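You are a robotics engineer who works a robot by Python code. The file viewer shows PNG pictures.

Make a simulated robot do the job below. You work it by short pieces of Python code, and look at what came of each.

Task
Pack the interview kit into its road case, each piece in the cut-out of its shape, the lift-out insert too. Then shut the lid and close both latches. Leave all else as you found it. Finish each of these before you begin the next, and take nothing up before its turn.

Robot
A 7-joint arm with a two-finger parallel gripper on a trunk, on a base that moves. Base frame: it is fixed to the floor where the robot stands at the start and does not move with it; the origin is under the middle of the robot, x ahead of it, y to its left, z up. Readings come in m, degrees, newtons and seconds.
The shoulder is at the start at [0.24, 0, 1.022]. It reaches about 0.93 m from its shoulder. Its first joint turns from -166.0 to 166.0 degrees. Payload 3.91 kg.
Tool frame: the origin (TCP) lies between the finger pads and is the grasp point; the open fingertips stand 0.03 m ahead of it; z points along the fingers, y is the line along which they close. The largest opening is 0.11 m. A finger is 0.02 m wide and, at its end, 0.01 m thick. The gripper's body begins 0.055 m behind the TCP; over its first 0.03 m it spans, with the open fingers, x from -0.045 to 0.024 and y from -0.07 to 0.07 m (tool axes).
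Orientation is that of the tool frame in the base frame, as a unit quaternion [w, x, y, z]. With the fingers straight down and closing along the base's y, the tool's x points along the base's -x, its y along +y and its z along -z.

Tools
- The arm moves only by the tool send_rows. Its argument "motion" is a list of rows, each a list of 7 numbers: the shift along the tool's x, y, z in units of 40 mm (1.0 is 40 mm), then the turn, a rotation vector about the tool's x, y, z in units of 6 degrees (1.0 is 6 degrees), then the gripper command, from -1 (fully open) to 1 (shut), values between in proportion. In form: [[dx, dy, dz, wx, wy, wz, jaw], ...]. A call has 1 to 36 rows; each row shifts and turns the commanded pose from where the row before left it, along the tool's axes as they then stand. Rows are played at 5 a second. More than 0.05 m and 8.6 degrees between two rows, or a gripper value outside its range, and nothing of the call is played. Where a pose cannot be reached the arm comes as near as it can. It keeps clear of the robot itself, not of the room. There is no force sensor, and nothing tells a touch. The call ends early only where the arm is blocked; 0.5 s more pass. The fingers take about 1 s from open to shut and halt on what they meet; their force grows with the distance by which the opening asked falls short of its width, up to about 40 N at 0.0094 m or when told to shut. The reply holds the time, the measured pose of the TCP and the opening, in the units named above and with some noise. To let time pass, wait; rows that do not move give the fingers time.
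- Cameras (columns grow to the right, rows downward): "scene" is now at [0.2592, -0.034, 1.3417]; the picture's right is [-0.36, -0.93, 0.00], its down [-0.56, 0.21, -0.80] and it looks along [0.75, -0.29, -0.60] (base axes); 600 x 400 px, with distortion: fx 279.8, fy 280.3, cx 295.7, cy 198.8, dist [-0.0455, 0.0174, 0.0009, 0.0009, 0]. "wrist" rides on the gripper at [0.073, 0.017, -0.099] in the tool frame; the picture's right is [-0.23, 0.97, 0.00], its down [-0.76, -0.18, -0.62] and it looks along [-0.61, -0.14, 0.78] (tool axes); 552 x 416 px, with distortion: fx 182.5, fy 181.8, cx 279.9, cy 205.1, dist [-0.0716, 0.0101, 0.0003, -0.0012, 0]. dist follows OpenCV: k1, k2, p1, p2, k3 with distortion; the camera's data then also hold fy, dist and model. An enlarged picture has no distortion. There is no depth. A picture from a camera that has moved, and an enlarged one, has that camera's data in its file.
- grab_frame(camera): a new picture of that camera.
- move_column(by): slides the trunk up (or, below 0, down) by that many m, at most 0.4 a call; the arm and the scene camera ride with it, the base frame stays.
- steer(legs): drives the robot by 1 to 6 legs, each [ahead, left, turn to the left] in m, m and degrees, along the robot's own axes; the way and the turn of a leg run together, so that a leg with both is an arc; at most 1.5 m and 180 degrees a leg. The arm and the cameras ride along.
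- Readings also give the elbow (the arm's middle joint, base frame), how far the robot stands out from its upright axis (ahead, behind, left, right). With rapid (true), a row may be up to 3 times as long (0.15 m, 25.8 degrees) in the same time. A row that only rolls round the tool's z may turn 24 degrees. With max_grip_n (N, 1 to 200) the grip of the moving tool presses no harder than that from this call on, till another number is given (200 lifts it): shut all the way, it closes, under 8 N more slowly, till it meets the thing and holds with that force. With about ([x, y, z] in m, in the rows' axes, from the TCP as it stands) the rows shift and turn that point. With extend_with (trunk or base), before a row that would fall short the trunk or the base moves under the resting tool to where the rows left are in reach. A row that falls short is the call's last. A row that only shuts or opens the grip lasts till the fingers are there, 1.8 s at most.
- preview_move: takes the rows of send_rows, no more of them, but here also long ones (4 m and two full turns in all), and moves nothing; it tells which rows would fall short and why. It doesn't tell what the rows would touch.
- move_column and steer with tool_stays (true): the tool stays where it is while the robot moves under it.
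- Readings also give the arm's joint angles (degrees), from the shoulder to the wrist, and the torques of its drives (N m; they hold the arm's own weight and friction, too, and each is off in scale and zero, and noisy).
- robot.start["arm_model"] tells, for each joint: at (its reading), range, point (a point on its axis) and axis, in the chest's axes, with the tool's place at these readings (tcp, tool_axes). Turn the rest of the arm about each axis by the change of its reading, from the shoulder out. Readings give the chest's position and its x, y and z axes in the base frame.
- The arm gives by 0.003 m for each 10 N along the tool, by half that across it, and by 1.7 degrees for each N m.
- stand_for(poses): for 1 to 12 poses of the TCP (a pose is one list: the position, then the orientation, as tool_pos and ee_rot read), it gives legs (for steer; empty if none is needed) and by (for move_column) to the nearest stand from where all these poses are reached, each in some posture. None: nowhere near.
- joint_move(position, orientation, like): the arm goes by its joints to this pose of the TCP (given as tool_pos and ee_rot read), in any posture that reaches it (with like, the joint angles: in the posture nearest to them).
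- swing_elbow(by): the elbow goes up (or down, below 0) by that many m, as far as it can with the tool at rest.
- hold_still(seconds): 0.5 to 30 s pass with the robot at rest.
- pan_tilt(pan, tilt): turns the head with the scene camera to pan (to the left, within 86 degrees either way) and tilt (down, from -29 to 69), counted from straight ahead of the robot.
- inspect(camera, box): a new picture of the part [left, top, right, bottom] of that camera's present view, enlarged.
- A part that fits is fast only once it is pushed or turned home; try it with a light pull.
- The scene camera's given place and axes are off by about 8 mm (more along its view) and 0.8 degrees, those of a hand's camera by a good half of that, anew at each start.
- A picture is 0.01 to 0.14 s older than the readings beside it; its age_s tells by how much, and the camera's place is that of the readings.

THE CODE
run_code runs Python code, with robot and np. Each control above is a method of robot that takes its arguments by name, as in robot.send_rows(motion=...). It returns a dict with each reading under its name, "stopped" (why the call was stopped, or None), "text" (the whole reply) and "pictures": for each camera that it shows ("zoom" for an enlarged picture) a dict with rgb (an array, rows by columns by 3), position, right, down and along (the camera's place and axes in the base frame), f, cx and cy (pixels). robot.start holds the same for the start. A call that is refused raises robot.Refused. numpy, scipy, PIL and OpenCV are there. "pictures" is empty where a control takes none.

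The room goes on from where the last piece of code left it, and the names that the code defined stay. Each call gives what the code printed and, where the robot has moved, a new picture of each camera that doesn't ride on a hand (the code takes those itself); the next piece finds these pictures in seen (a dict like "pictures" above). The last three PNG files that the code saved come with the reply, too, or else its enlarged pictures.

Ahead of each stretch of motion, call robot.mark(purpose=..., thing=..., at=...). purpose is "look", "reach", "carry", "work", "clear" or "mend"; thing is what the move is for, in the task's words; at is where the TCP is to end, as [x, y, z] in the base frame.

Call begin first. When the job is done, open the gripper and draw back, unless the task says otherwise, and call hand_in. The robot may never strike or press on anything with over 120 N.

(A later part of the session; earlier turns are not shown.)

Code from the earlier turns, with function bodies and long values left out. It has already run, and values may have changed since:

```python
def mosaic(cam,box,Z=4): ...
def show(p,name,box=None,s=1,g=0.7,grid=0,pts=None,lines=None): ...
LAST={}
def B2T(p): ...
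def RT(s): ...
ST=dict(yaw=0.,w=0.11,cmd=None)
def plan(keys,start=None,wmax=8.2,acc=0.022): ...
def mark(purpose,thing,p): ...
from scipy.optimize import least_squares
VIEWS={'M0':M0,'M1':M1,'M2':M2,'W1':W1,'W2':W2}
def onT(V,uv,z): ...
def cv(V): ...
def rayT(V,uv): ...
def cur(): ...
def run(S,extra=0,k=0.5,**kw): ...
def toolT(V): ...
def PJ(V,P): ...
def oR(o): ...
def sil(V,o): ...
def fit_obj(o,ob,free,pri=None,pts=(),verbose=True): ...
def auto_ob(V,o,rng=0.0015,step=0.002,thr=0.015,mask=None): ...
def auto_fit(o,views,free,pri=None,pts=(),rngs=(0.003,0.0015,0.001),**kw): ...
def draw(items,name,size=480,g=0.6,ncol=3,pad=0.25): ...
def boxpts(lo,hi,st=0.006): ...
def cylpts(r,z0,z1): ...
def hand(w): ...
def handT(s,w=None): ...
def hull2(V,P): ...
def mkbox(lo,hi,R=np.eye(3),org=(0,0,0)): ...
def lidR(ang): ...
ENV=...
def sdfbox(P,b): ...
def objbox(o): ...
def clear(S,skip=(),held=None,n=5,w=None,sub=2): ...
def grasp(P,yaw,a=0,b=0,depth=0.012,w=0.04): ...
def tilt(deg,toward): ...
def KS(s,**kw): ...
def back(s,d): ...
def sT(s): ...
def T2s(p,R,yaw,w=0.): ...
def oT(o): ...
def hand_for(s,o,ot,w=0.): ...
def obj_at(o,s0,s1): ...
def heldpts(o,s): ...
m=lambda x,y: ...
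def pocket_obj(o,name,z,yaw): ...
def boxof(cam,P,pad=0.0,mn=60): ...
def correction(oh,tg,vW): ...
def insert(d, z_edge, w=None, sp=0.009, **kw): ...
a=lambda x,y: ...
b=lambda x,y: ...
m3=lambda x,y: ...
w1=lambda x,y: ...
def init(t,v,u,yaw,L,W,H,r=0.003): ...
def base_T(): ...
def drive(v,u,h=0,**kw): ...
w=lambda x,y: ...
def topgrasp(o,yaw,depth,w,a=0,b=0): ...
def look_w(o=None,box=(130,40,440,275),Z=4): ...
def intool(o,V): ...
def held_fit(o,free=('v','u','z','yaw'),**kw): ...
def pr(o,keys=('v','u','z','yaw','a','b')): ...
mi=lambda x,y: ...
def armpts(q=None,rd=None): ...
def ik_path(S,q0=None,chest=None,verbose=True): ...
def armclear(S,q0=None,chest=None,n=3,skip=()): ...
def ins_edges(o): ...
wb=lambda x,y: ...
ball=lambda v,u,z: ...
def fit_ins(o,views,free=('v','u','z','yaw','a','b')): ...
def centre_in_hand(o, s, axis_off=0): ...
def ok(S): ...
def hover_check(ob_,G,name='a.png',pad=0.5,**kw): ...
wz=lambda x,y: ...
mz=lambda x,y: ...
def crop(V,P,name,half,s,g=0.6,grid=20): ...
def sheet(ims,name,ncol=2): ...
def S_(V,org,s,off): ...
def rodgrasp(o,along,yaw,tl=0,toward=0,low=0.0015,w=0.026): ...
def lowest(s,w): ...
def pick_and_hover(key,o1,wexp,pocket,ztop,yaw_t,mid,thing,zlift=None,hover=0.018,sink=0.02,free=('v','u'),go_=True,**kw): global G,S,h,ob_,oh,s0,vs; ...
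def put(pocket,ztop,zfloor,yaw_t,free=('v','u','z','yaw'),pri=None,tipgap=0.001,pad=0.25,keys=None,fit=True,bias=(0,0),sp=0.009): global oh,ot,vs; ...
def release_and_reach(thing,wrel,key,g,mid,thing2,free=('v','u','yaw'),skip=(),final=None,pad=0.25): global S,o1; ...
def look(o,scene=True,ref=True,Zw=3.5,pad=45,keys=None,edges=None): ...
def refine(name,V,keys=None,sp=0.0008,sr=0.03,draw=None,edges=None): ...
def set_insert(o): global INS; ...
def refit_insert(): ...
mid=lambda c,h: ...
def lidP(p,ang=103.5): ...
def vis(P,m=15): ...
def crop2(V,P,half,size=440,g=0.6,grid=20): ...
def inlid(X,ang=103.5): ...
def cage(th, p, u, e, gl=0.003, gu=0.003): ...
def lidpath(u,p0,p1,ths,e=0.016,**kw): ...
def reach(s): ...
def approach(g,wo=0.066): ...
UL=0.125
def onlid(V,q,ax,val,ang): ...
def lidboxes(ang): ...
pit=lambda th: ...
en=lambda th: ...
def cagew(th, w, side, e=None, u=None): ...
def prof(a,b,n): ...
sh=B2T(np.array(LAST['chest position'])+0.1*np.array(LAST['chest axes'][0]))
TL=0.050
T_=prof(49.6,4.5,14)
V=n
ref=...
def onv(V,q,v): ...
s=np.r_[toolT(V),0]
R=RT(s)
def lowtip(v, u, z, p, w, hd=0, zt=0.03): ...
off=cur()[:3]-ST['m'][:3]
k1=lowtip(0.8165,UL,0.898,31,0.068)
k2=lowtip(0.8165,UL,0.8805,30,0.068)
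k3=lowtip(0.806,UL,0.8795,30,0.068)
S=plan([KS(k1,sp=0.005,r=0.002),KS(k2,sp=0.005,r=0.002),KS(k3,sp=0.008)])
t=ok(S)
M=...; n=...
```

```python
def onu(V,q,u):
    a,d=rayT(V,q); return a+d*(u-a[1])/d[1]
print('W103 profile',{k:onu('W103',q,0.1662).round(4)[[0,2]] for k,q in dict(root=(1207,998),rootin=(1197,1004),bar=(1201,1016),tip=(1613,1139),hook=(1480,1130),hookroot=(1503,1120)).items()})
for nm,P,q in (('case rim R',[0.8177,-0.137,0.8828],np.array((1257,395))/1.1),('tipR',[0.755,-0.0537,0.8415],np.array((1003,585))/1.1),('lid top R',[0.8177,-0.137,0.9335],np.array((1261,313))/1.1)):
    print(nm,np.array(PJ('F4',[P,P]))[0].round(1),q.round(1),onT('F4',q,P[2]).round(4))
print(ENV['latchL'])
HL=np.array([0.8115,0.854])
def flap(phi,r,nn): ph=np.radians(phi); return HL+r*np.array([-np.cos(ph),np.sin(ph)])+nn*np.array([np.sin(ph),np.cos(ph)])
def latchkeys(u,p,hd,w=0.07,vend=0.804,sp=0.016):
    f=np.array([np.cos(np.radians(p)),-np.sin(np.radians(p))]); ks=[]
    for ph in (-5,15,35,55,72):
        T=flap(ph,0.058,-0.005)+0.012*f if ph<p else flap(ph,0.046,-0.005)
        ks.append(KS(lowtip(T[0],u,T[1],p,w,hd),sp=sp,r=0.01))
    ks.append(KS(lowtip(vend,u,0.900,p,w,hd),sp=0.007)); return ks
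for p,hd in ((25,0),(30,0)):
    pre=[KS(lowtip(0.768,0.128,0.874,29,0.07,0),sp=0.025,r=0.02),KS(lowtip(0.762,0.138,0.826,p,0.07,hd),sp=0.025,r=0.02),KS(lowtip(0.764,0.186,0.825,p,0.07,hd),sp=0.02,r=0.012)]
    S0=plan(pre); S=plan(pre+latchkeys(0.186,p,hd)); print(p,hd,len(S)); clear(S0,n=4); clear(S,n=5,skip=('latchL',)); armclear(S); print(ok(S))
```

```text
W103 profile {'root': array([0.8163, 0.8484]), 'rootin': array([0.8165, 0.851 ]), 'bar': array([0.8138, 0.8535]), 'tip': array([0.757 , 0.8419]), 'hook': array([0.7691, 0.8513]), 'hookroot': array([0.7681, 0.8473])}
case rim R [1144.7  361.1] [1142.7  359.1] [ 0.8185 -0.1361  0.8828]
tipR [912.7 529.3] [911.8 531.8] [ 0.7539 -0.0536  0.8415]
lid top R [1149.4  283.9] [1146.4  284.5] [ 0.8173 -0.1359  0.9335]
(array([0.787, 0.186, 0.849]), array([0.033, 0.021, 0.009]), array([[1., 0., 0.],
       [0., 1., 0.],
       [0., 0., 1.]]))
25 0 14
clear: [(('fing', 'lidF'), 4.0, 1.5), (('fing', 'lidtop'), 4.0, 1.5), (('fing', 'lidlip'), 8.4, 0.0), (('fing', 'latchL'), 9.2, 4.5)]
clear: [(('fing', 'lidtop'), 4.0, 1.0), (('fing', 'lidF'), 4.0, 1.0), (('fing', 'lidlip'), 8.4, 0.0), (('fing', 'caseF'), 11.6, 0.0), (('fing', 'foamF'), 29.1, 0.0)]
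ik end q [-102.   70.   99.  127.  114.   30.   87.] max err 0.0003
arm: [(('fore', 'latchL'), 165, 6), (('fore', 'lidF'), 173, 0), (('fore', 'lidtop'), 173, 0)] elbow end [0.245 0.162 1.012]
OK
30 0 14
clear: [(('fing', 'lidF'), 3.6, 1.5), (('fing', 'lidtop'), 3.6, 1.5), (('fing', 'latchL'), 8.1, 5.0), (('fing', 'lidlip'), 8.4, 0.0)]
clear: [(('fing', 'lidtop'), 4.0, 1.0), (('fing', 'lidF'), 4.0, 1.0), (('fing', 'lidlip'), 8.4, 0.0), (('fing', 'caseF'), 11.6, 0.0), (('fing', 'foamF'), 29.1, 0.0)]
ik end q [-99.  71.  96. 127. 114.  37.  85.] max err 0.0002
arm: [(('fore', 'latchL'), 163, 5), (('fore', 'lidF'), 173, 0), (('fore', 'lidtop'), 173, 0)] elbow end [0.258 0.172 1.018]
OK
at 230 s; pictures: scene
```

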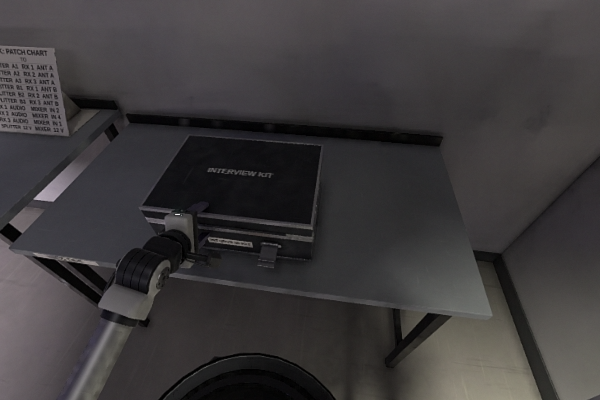

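```python
p=26
pre=[KS(lowtip(0.768,0.128,0.880,29,0.07,0),sp=0.025,r=0.018),KS(lowtip(0.762,0.138,0.826,p,0.07,0),sp=0.025,r=0.02),KS(lowtip(0.764,0.186,0.825,p,0.07,0),sp=0.02,r=0.012)]
ks=latchkeys(0.186,p,0,w=0.072,vend=0.808,sp=0.014)
for k in pre: k['s'][6]=0.072
S=plan(pre+ks); clear(plan(pre),n=4); clear(S,n=3,skip=('latchL',)); t=ok(S); print(t)
def tips(S): return np.array([s[:3]+RT(s)@[0,0.036,0.03] for s in S])
print(tips(S).round(3))
if t=='OK':
    mark('work','left latch',S[-1]); run(S,k=0); print('tip',tips([np.r_[ST['m'],0]]).round(4))
    n=look_w(box=(190,60,440,280),Z=6); show(VIEWS[n],'a.png',None,0.7,g=0.6,grid=100)
    VIEWS['F5']=M=mosaic('scene',[125,180,335,285],Z=6); show(M,'b.png',None,1.1,g=0.6)
```

```text
clear: [(('fing', 'lidtop'), 5.5, 0.0), (('fing', 'lidF'), 6.1, 0.5), (('fing', 'lidlip'), 8.4, 0.0), (('fing', 'latchL'), 9.9, 4.5)]
clear: [(('fing', 'lidtop'), 5.5, 0.0), (('fing', 'lidF'), 6.2, 0.5), (('fing', 'lidlip'), 8.4, 0.0)]
OK
[[0.805 0.125 0.878]
 [0.789 0.126 0.879]
 [0.768 0.129 0.871]
 [0.764 0.134 0.847]
 [0.762 0.145 0.828]
 [0.763 0.165 0.825]
 [0.764 0.183 0.826]
 [0.765 0.186 0.84 ]
 [0.765 0.186 0.854]
 [0.768 0.186 0.867]
 [0.774 0.186 0.88 ]
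 [0.783 0.186 0.89 ]
 [0.794 0.186 0.896]
 [0.802 0.186 0.898]
 [0.808 0.186 0.9  ]]
t 232.9 rows 14 at [  0.7939   0.1864   0.9441  90.1234  -0.3716 -63.336 ] err mm [-2.9  0.4 -1.4] deg [ 0.12 -0.37  0.66] width 0.073 
  q [-100.7, 70.2, 97.9, 126.9, 112.5, 32.4, 87.4] elbow [0.25  0.166 1.011] tau [2.57, 10.64, -11.03, 5.01, 0.11, -2.7, -0.02]
tip [[0.8045 0.186  0.8985]]
at 233 s; pictures: scene, a.png, b.png
```

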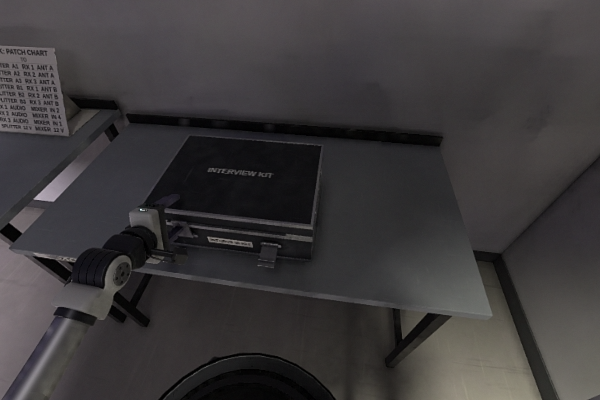

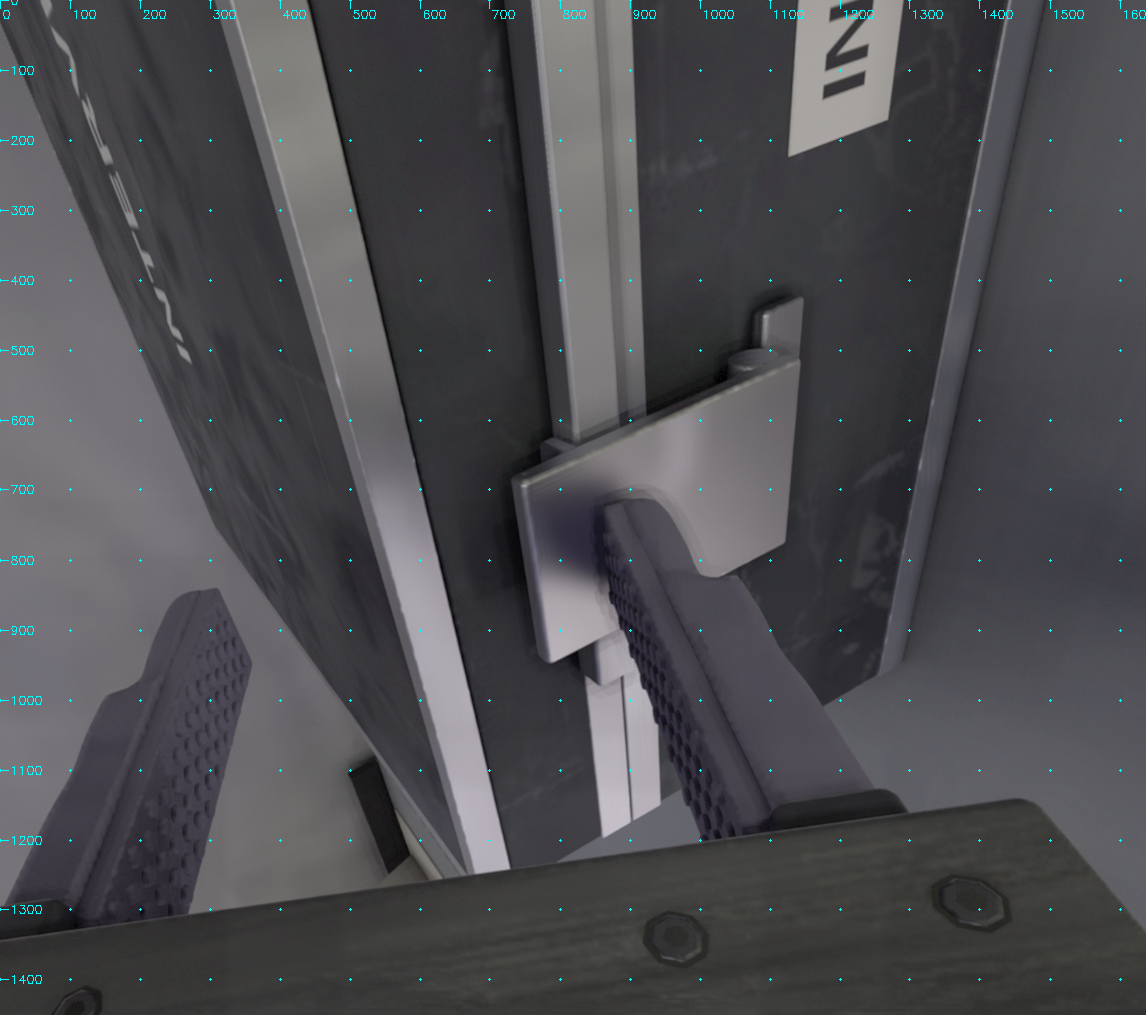

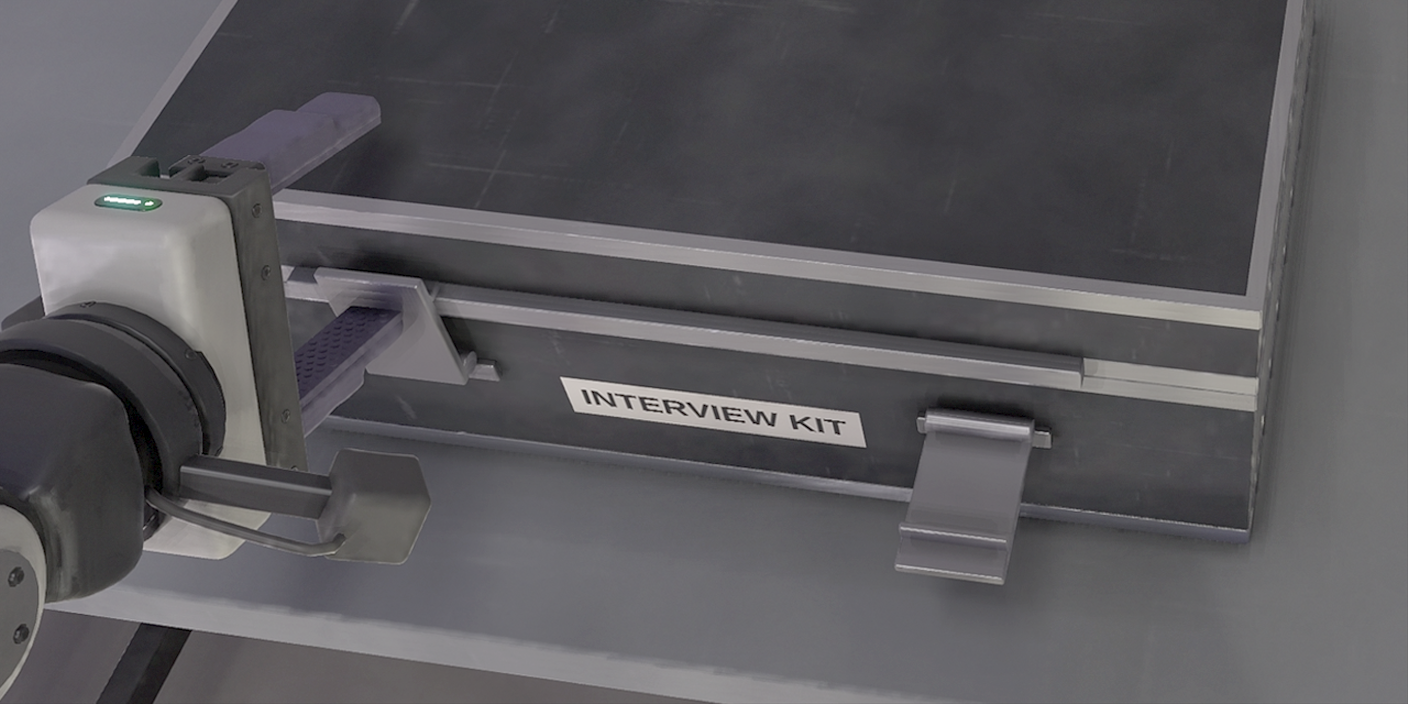

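```python
V=n; show(VIEWS[V],'a.png',[700,400,1200,800],2.6,g=0.6,grid=50)
A_=onu(V,(750,688),0.1662); B_=onu(V,(1143,514),0.1662); print(A_.round(4),B_.round(4),'angle',np.degrees(np.arctan2(A_[2]-B_[2],B_[0]-A_[0])).round(1))
print('hook end',onu(V,(778,629),0.1662).round(4),'lid face/lip top',onu(V,(790,622),0.1662).round(4))
sheet([crop2('F5',[0.81,0.17,0.88],75,700,grid=20)],'b.png',1)
```

```text
[0.8062 0.1662 0.9112] [0.8055 0.1662 0.8513] angle 90.7
hook end [0.8173 0.1662 0.8996] lid face/lip top [0.8177 0.1662 0.8974]
at 233 s; pictures: a.png, b.png
```

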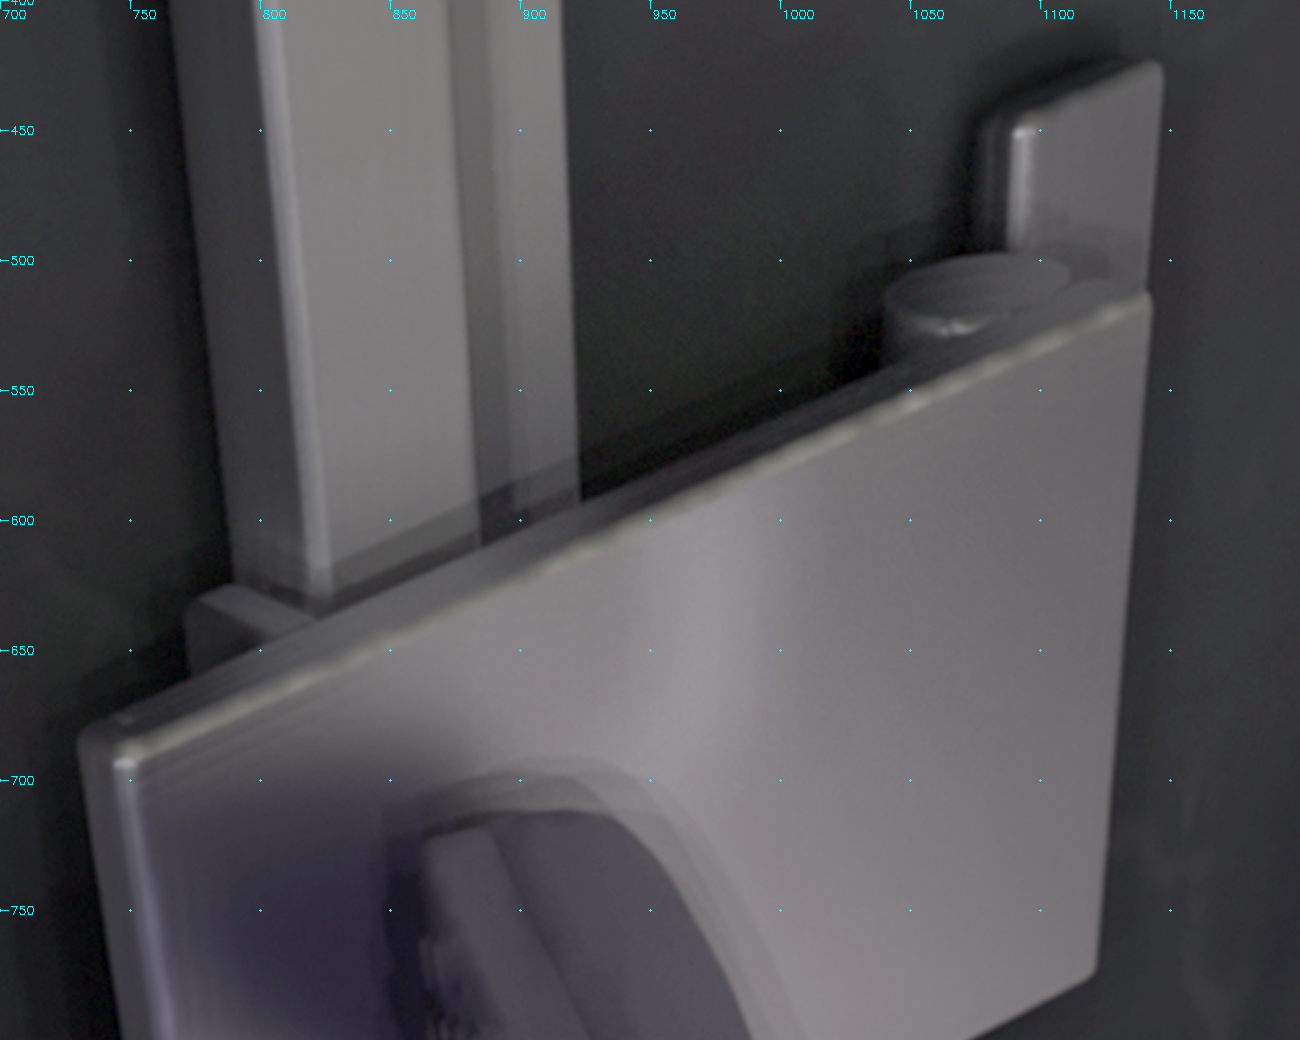

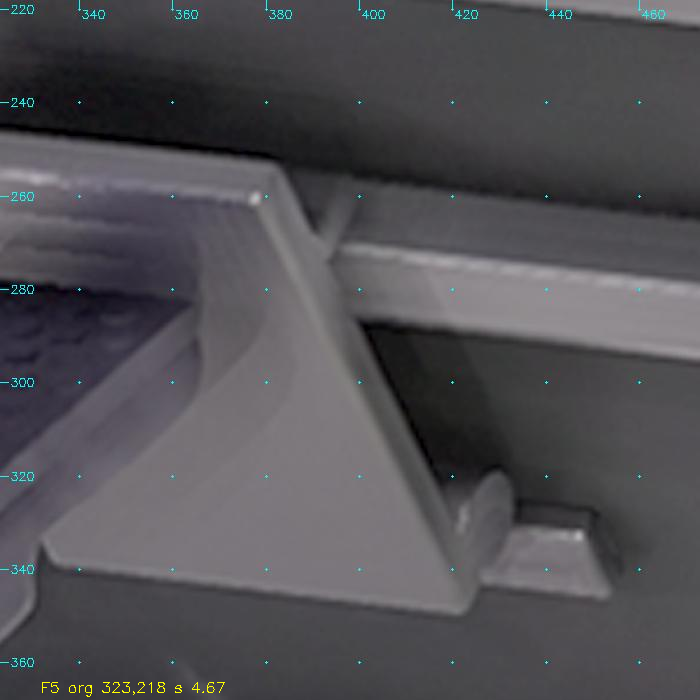

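```python
ENV['latchL']=mkbox((0.805,0.165,0.848),(0.818,0.207,0.913),np.eye(3),(0,0,0))
def rightplan(p,hd,w=0.072,vend=0.8075):
    dv=-0.009*np.sin(np.radians(-hd)); du=-0.009*np.cos(np.radians(hd)); U=-0.0337+du
    pre=[KS(lowtip(0.775,0.18,0.899,26,w,0),sp=0.025,r=0.02),KS(lowtip(0.762,0.09,0.845,p,w,hd*0.5),sp=0.04,r=0.03),KS(lowtip(0.764+dv,0.02,0.824,p,w,hd),sp=0.035,r=0.02),KS(lowtip(0.766+dv,U,0.823,p,w,hd),sp=0.022,r=0.012)]
    ks=latchkeys(U,p,hd,w=w,vend=vend,sp=0.014)
    for k in ks: k['s'][0]+=dv
    return plan(pre),plan(pre+ks)
for p,hd in ((26,-20),(26,-28),(30,-28)):
    S0,S=rightplan(p,hd); print(p,hd,len(S),min(reach(s) for s in S).round(3)); clear(S0[1:],n=4); clear(S[2:],n=3,skip=('latchR',)); Q=armclear(S); print(Q.min(0).round(),Q.max(0).round()); print(ok(S))
```

```text
26 -20 18 0.261
clear: [(('fing', 'latchR'), 9.5, 8.0), (('fing', 'latchL'), 11.5, 0.0), (('fing', 'lidlip'), 14.0, 9.0), (('fing', 'lidF'), 17.5, 2.5)]
clear: [(('fing', 'lidlip'), 8.5, 15.0), (('fing', 'lidF'), 12.3, 15.0), (('fing', 'caseF'), 16.4, 15.0)]
ik end q [-97.  56. 106. 146. 127.  47.  85.] max err 0.0184
arm: [(('fore', 'latchR'), 159, 9), (('fore', 'lidF'), 176, 17), (('fore', 'lidtop'), 176, 17)] elbow end [0.294 0.136 0.927]
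[-110.   56.   98.  127.  111.   24.   85.] [-97.  71. 125. 147. 128.  47. 105.]
would fall short: row 11, 12, 13 (row 11: joint 4 at its end (1 is at the shoulder); short by 0.008 m and 0.0 
26 -28 18 0.283
clear: [(('fing', 'latchR'), 9.1, 9.0), (('fing', 'latchL'), 11.7, 0.0), (('fing', 'lidlip'), 15.8, 9.0), (('fing', 'lidF'), 17.1, 2.5)]
clear: [(('fing', 'lidlip'), 8.2, 15.0), (('fing', 'lidF'), 12.2, 15.0), (('fing', 'caseF'), 16.0, 15.0)]
ik end q [-93.  68. 105. 143. 112.  35.  93.] max err 0.0003
arm: [(('fore', 'latchR'), 157, 9), (('fore', 'lidF'), 167, 17), (('fore', 'lidtop'), 167, 17)] elbow end [0.295 0.179 0.997]
[-107.   68.   98.  127.   88.   22.   87.] [-93.  74. 122. 145. 114.  35. 127.]
OK
30 -28 18 0.281
clear: [(('fing', 'latchR'), 7.6, 9.0), (('fing', 'lidlip'), 10.8, 9.0), (('fing', 'latchL'), 11.7, 0.0), (('fing', 'lidF'), 13.7, 2.5)]
clear: [(('fing', 'lidlip'), 8.6, 15.0), (('fing', 'lidF'), 12.2, 15.0), (('fing', 'lidtop'), 14.2, 1.5)]
ik end q [-90.  69. 103. 143. 113.  39.  89.] max err 0.0002
arm: [(('fore', 'latchR'), 156, 9), (('fore', 'lidF'), 166, 17), (('fore', 'lidtop'), 166, 17)] elbow end [0.31  0.187 1.003]
[-107.   69.   98.  127.   95.   26.   87.] [-90.  75. 119. 146. 116.  39. 117.]
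OK
at 233 s; pictures: scene
```

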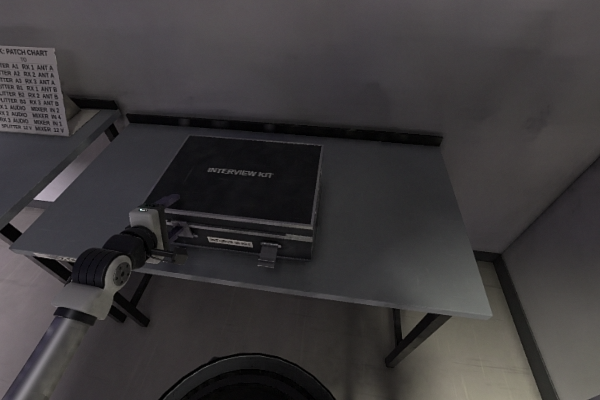

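```python
S0,S=rightplan(26,-33); print(len(S),min(reach(s) for s in S).round(3)); clear(S0[1:],n=4); clear(S[2:],n=3,skip=('latchR',)); Q=armclear(S); print(Q.min(0).round(),Q.max(0).round()); t=ok(S); print(t)
if t=='OK':
    mark('work','right latch',S[-1]); run(S,k=0); s=np.r_[ST['m'],0]; print('corner',(s[:3]+RT(s)@[-0.01,0.036,0.03]).round(4))
    n=look_w(box=(170,60,440,280),Z=6); show(VIEWS[n],'a.png',None,0.7,g=0.6,grid=100)
    VIEWS['F6']=M=mosaic('scene',[125,180,335,285],Z=6); show(M,'b.png',None,1.1,g=0.6)
```

```text
19 0.298
clear: [(('fing', 'latchR'), 8.5, 9.0), (('fing', 'latchL'), 12.4, 0.0), (('fing', 'lidF'), 17.2, 2.5), (('fing', 'lidtop'), 17.2, 2.5)]
clear: [(('fing', 'lidlip'), 8.0, 16.0), (('fing', 'lidF'), 12.1, 16.0), (('fing', 'caseF'), 15.8, 16.0)]
ik end q [-90.  74. 105. 140.  99.  29. 104.] max err 0.0003
arm: [(('fore', 'latchR'), 158, 10), (('fore', 'lidF'), 160, 18), (('fore', 'lidtop'), 160, 18)] elbow end [0.301 0.196 1.034]
[-107.   70.   98.  127.   79.   24.   87.] [-90.  75. 120. 143. 114.  32. 138.]
OK
t 236.7 rows 18 at [  0.789   -0.034    0.9439  57.3671 -34.578  -52.9127] err mm [-4.2  1.2 -1.6] deg [0.37 0.28 0.76] width 0.073 
  q [-91.5, 72.6, 104.6, 140.4, 98.7, 32.1, 104.6] elbow [0.294 0.192 1.028] tau [2.35, 9.1, -10.01, 3.56, 0.24, -2.99, 0.22]
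corner [ 0.8031 -0.0316  0.8981]
at 237 s; pictures: scene, a.png, b.png
```

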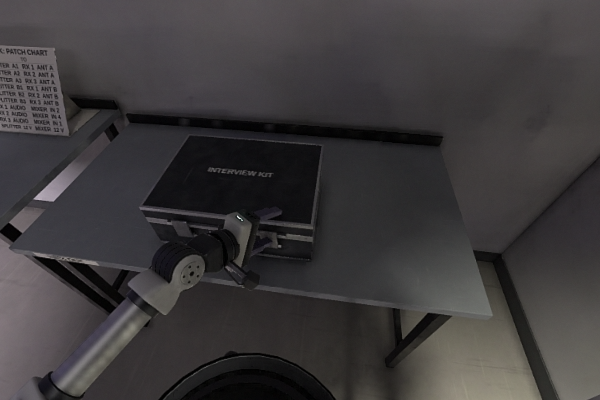

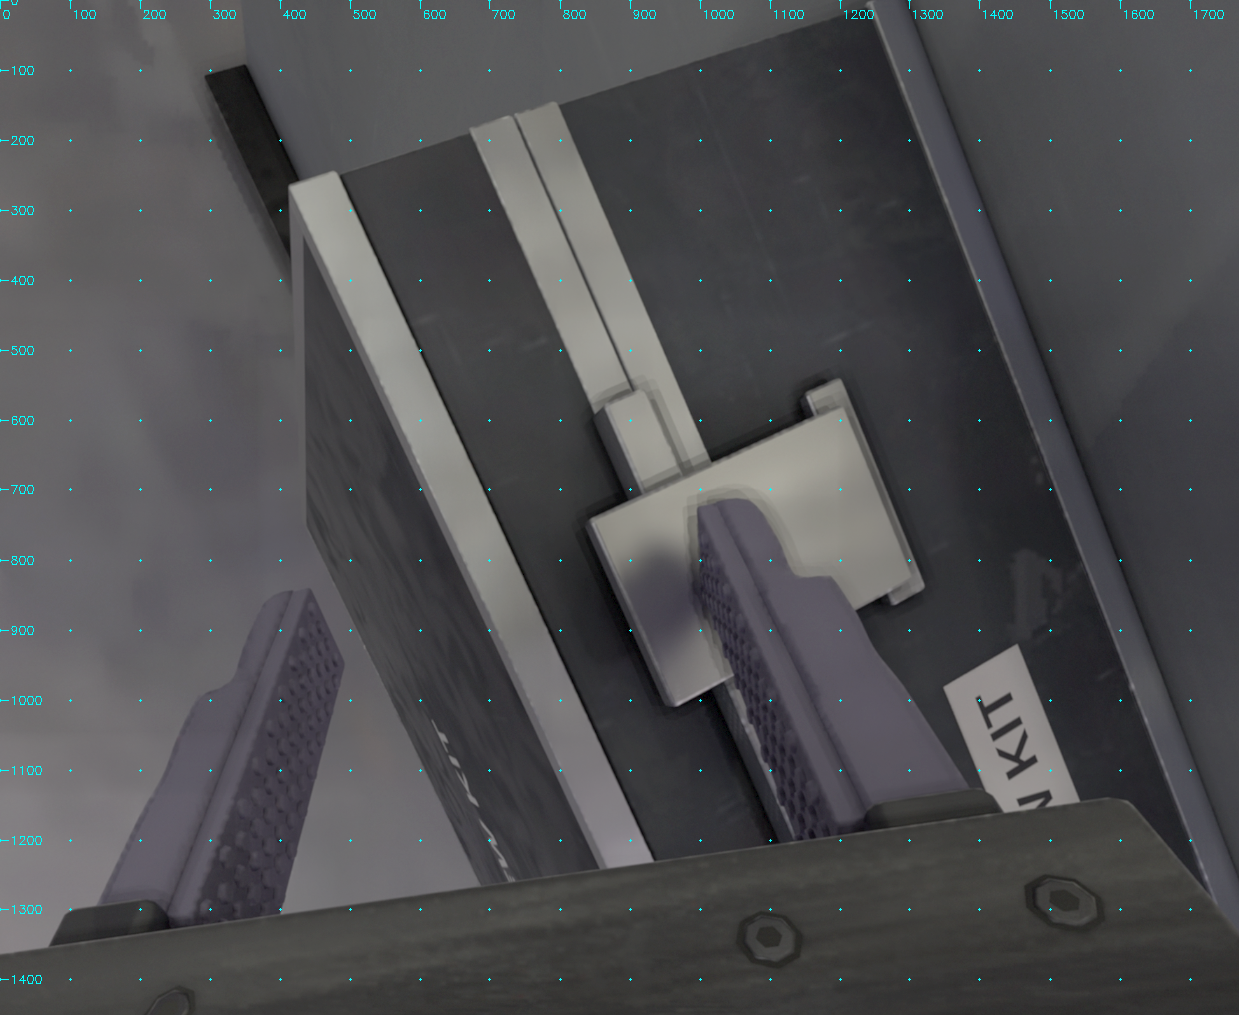

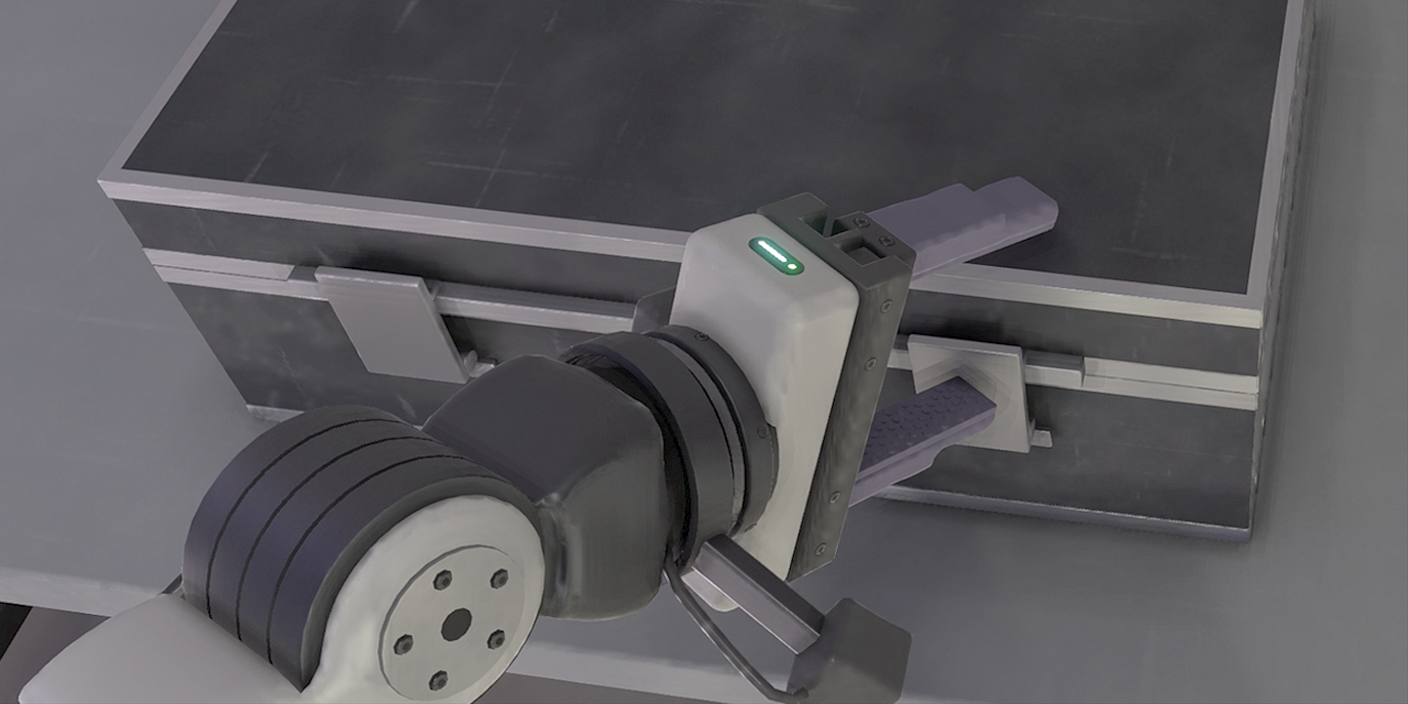

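```python
sheet([crop2('F6',[0.81,0.18,0.885],90,680,grid=20),crop2('F6',[0.81,-0.04,0.885],90,680,grid=20)],'a.png',2)
def ang(V,qt,qb):
    B_=onT(V,qb,0.8513); a,d=rayT(V,qt)
    f=lambda x:np.cross(B_+0.06*np.array([-np.cos(x[0]),0,np.sin(x[0])])-a,d)
    s=least_squares(f,[1.57]); return B_.round(4),np.degrees(s.x[0]).round(1),np.abs(s.fun).max().round(4)
print('left pressed',ang('F5',(378,261),(422.5,349)))
print('left free',ang('F6',np.array((418,285))/1.1,np.array((465,383))/1.1))
print('right',ang('F6',np.array((1021,354))/1.1,np.array((1029,451))/1.1))
print('right, hand camera',onv(n,np.array((590,521))/0.7,0.8052).round(4),onv(n,np.array((843,408))/0.7,0.8052).round(4),onv(n,np.array((676,706))/0.7,0.8052).round(4),onv(n,np.array((914,580))/0.7,0.8052).round(4))
```

```text
left pressed (array([0.8031, 0.1655, 0.8513]), np.float64(90.2), np.float64(0.0005))
left free (array([0.8032, 0.1653, 0.8513]), np.float64(90.9), np.float64(0.0002))
right (array([ 0.803 , -0.0538,  0.8513]), np.float64(91.2), np.float64(0.0004))
right, hand camera [ 0.8052 -0.0545  0.9111] [ 0.8052 -0.054   0.8493] [ 0.8052 -0.0151  0.9105] [ 0.8052 -0.0147  0.849 ]
at 237 s; pictures: a.png
```

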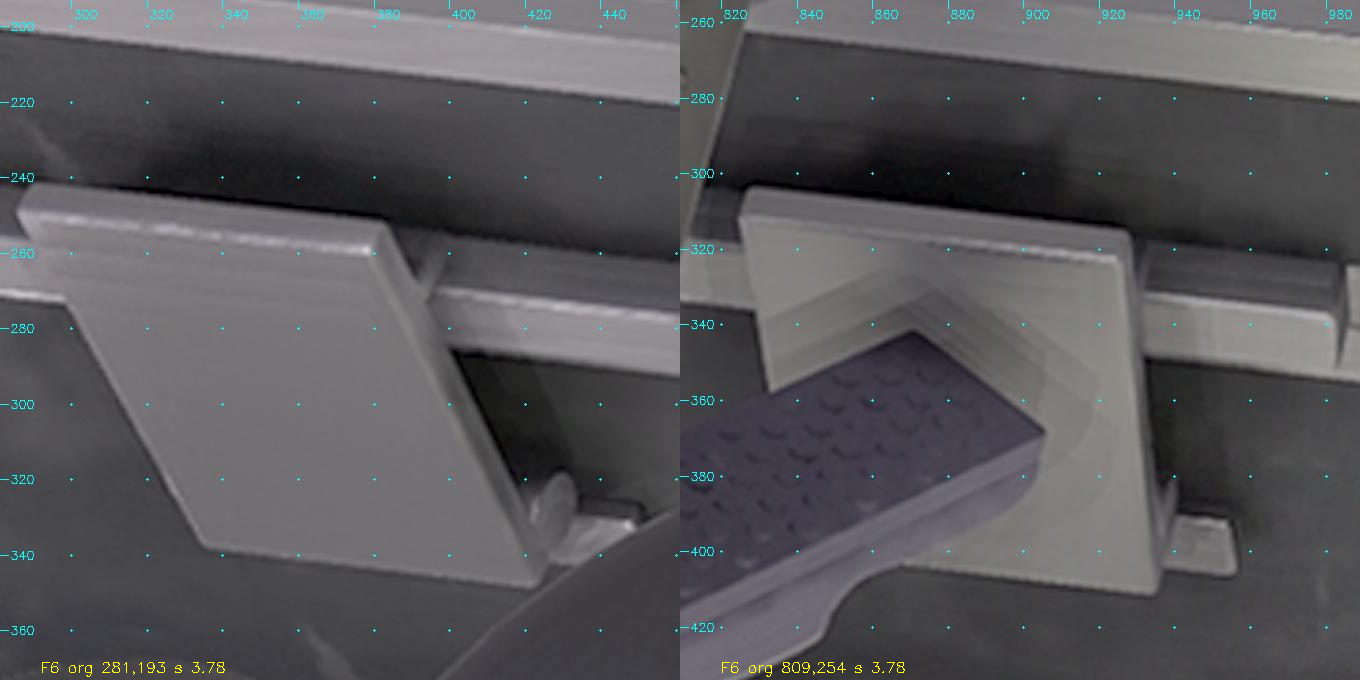

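```python
ENV['latchR']=mkbox((0.804,-0.055,0.848),(0.818,-0.013,0.913),np.eye(3),(0,0,0))
c=cur(); k1=back(c,0.03); k2=back(c,0.085)+[0,0.015,0.02,0,0,0,0]; k2[6]=0.11
S=plan([KS(k1,sp=0.02,r=0.015),KS(k2,sp=0.03)]); clear(S[1:],n=3); clear(S[-1],n=2); Q=armclear(S); t=ok(S); print(t,min(reach(s) for s in S))
if t=='OK':
    mark('clear','road case',k2); run(S,extra=1)
    n=look_w(box=(130,40,470,280),Z=4); show(VIEWS[n],'a.png',None,0.8,g=0.6)
    VIEWS['F7']=M=mosaic('scene',[125,180,335,285],Z=6); show(M,'b.png',None,1.1,g=0.6)
    show(mosaic('scene',[0,30,520,330],Z=2.5),'c.png',None,1,g=0.65)
```

```text
clear: [(('fing', 'latchR'), 6.6, 0.0), (('fing', 'lidlip'), 20.2, 0.0), (('fing', 'lidF'), 22.8, 0.0)]
clear: [(('fing', 'latchR'), 83.3, 0.0), (('fing', 'lidF'), 83.6, 0.0)]
ik end q [-106.   76.   95.  142.   71.   40.  124.] max err 0.0001
arm: [(('fore', 'lidF'), 160, 0), (('fore', 'lidtop'), 160, 0), (('fore', 'latchR'), 172, 0)] elbow end [0.217 0.159 1.048]
OK 0.29932645464530305
t 238.1 rows 6 at [  0.7277   0.0235   1.0035  56.8764 -35.273  -53.476 ] err mm [-1.5  2.   0.7] deg [-0.12 -0.42  0.2 ] width 0.1097 
  q [-106.1, 74.7, 94.0, 141.9, 71.0, 41.9, 124.9] elbow [0.219 0.155 1.04 ] tau [1.18, 10.38, -6.36, 3.18, -0.49, -0.85, -0.04]
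at 238 s; pictures: scene, a.png, b.png, c.png
```

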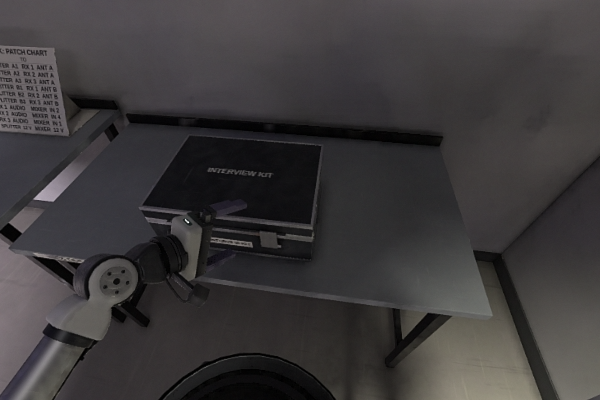

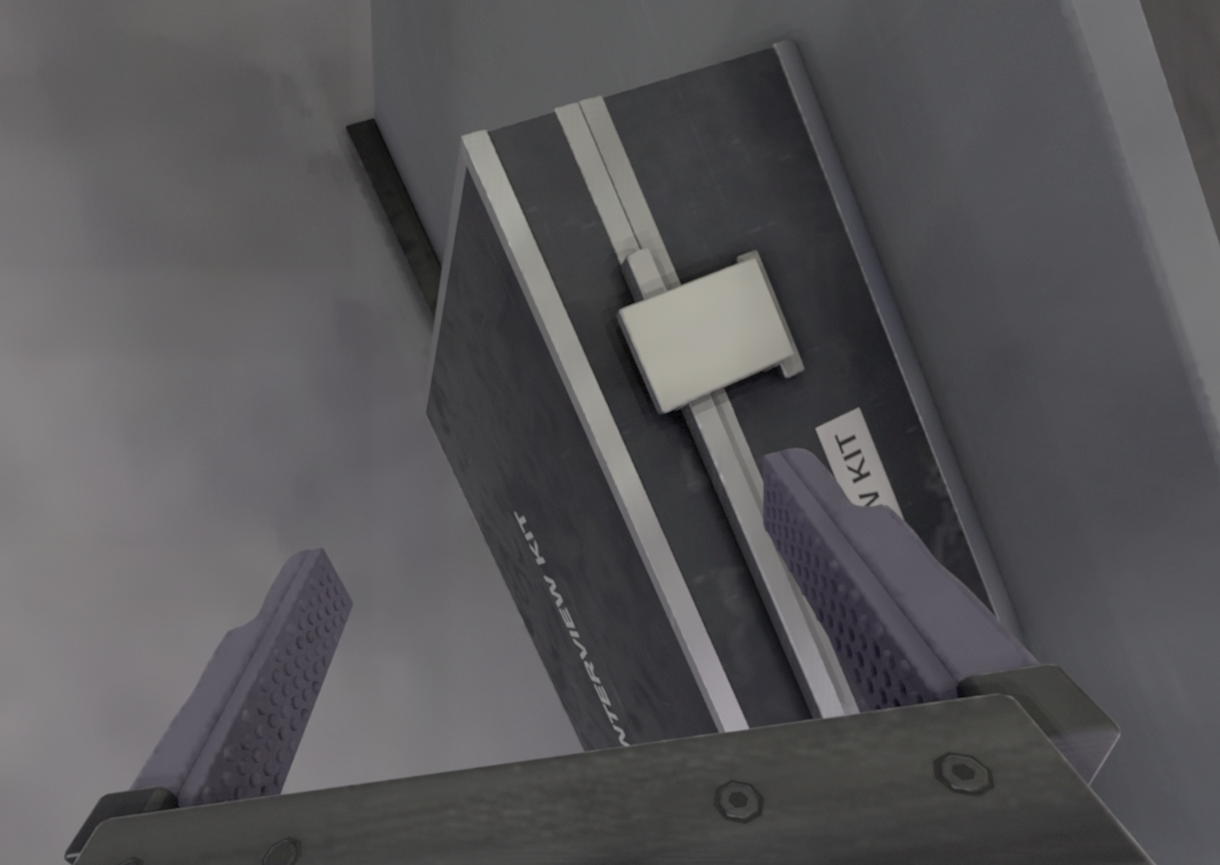

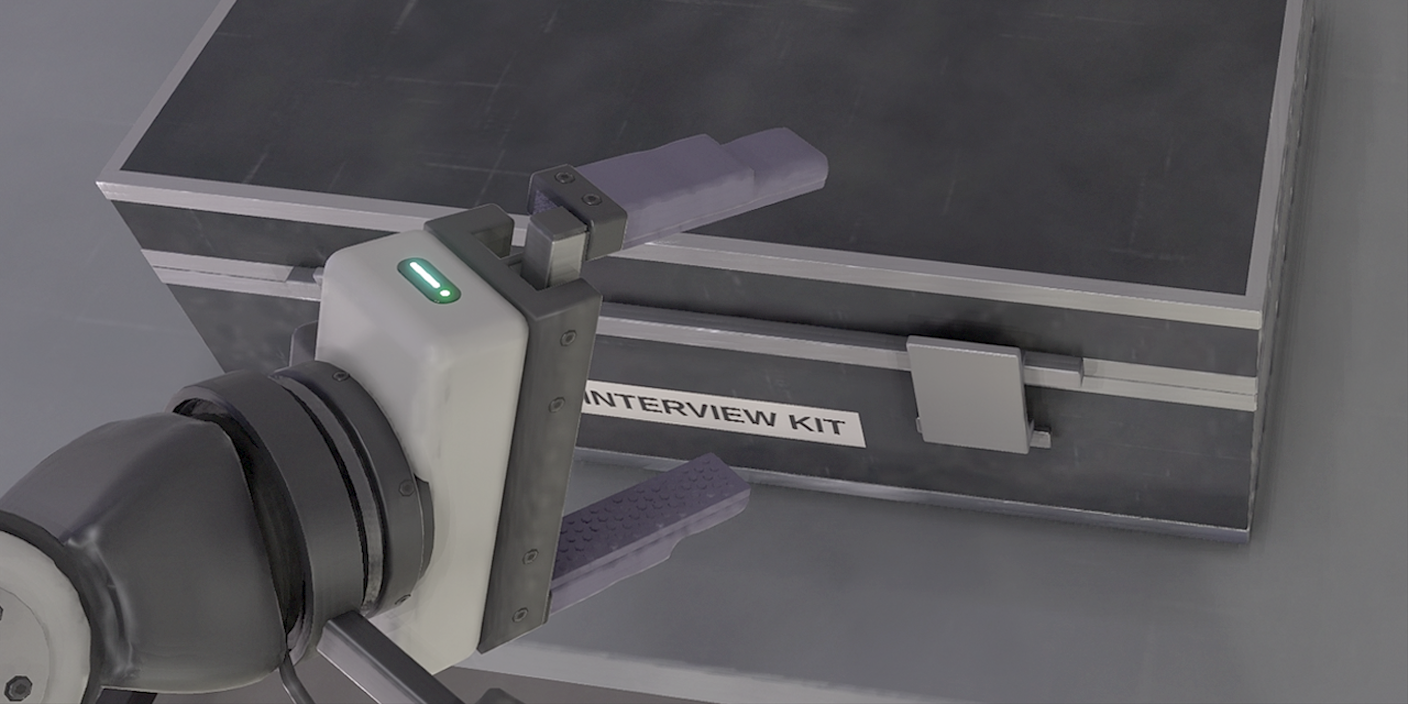

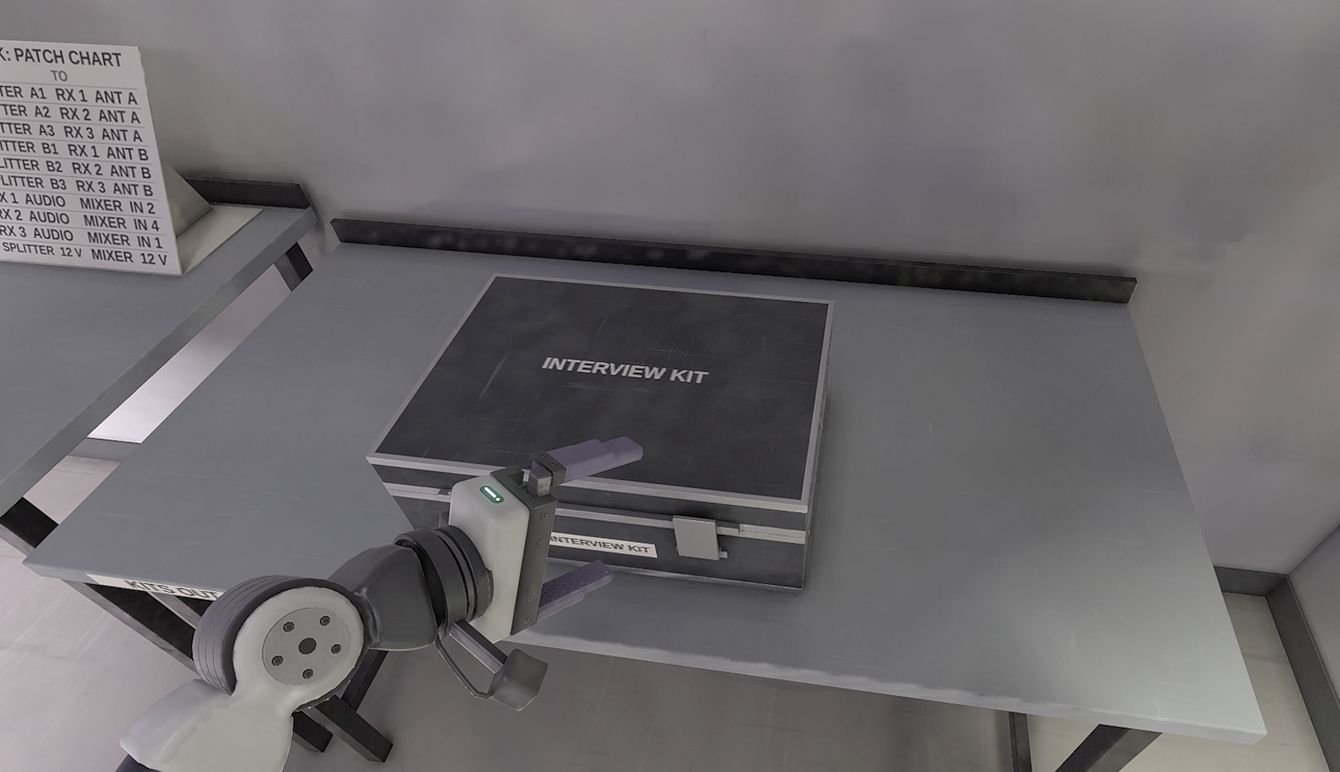

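Request:
hand_in()

```text
Handed in.
```

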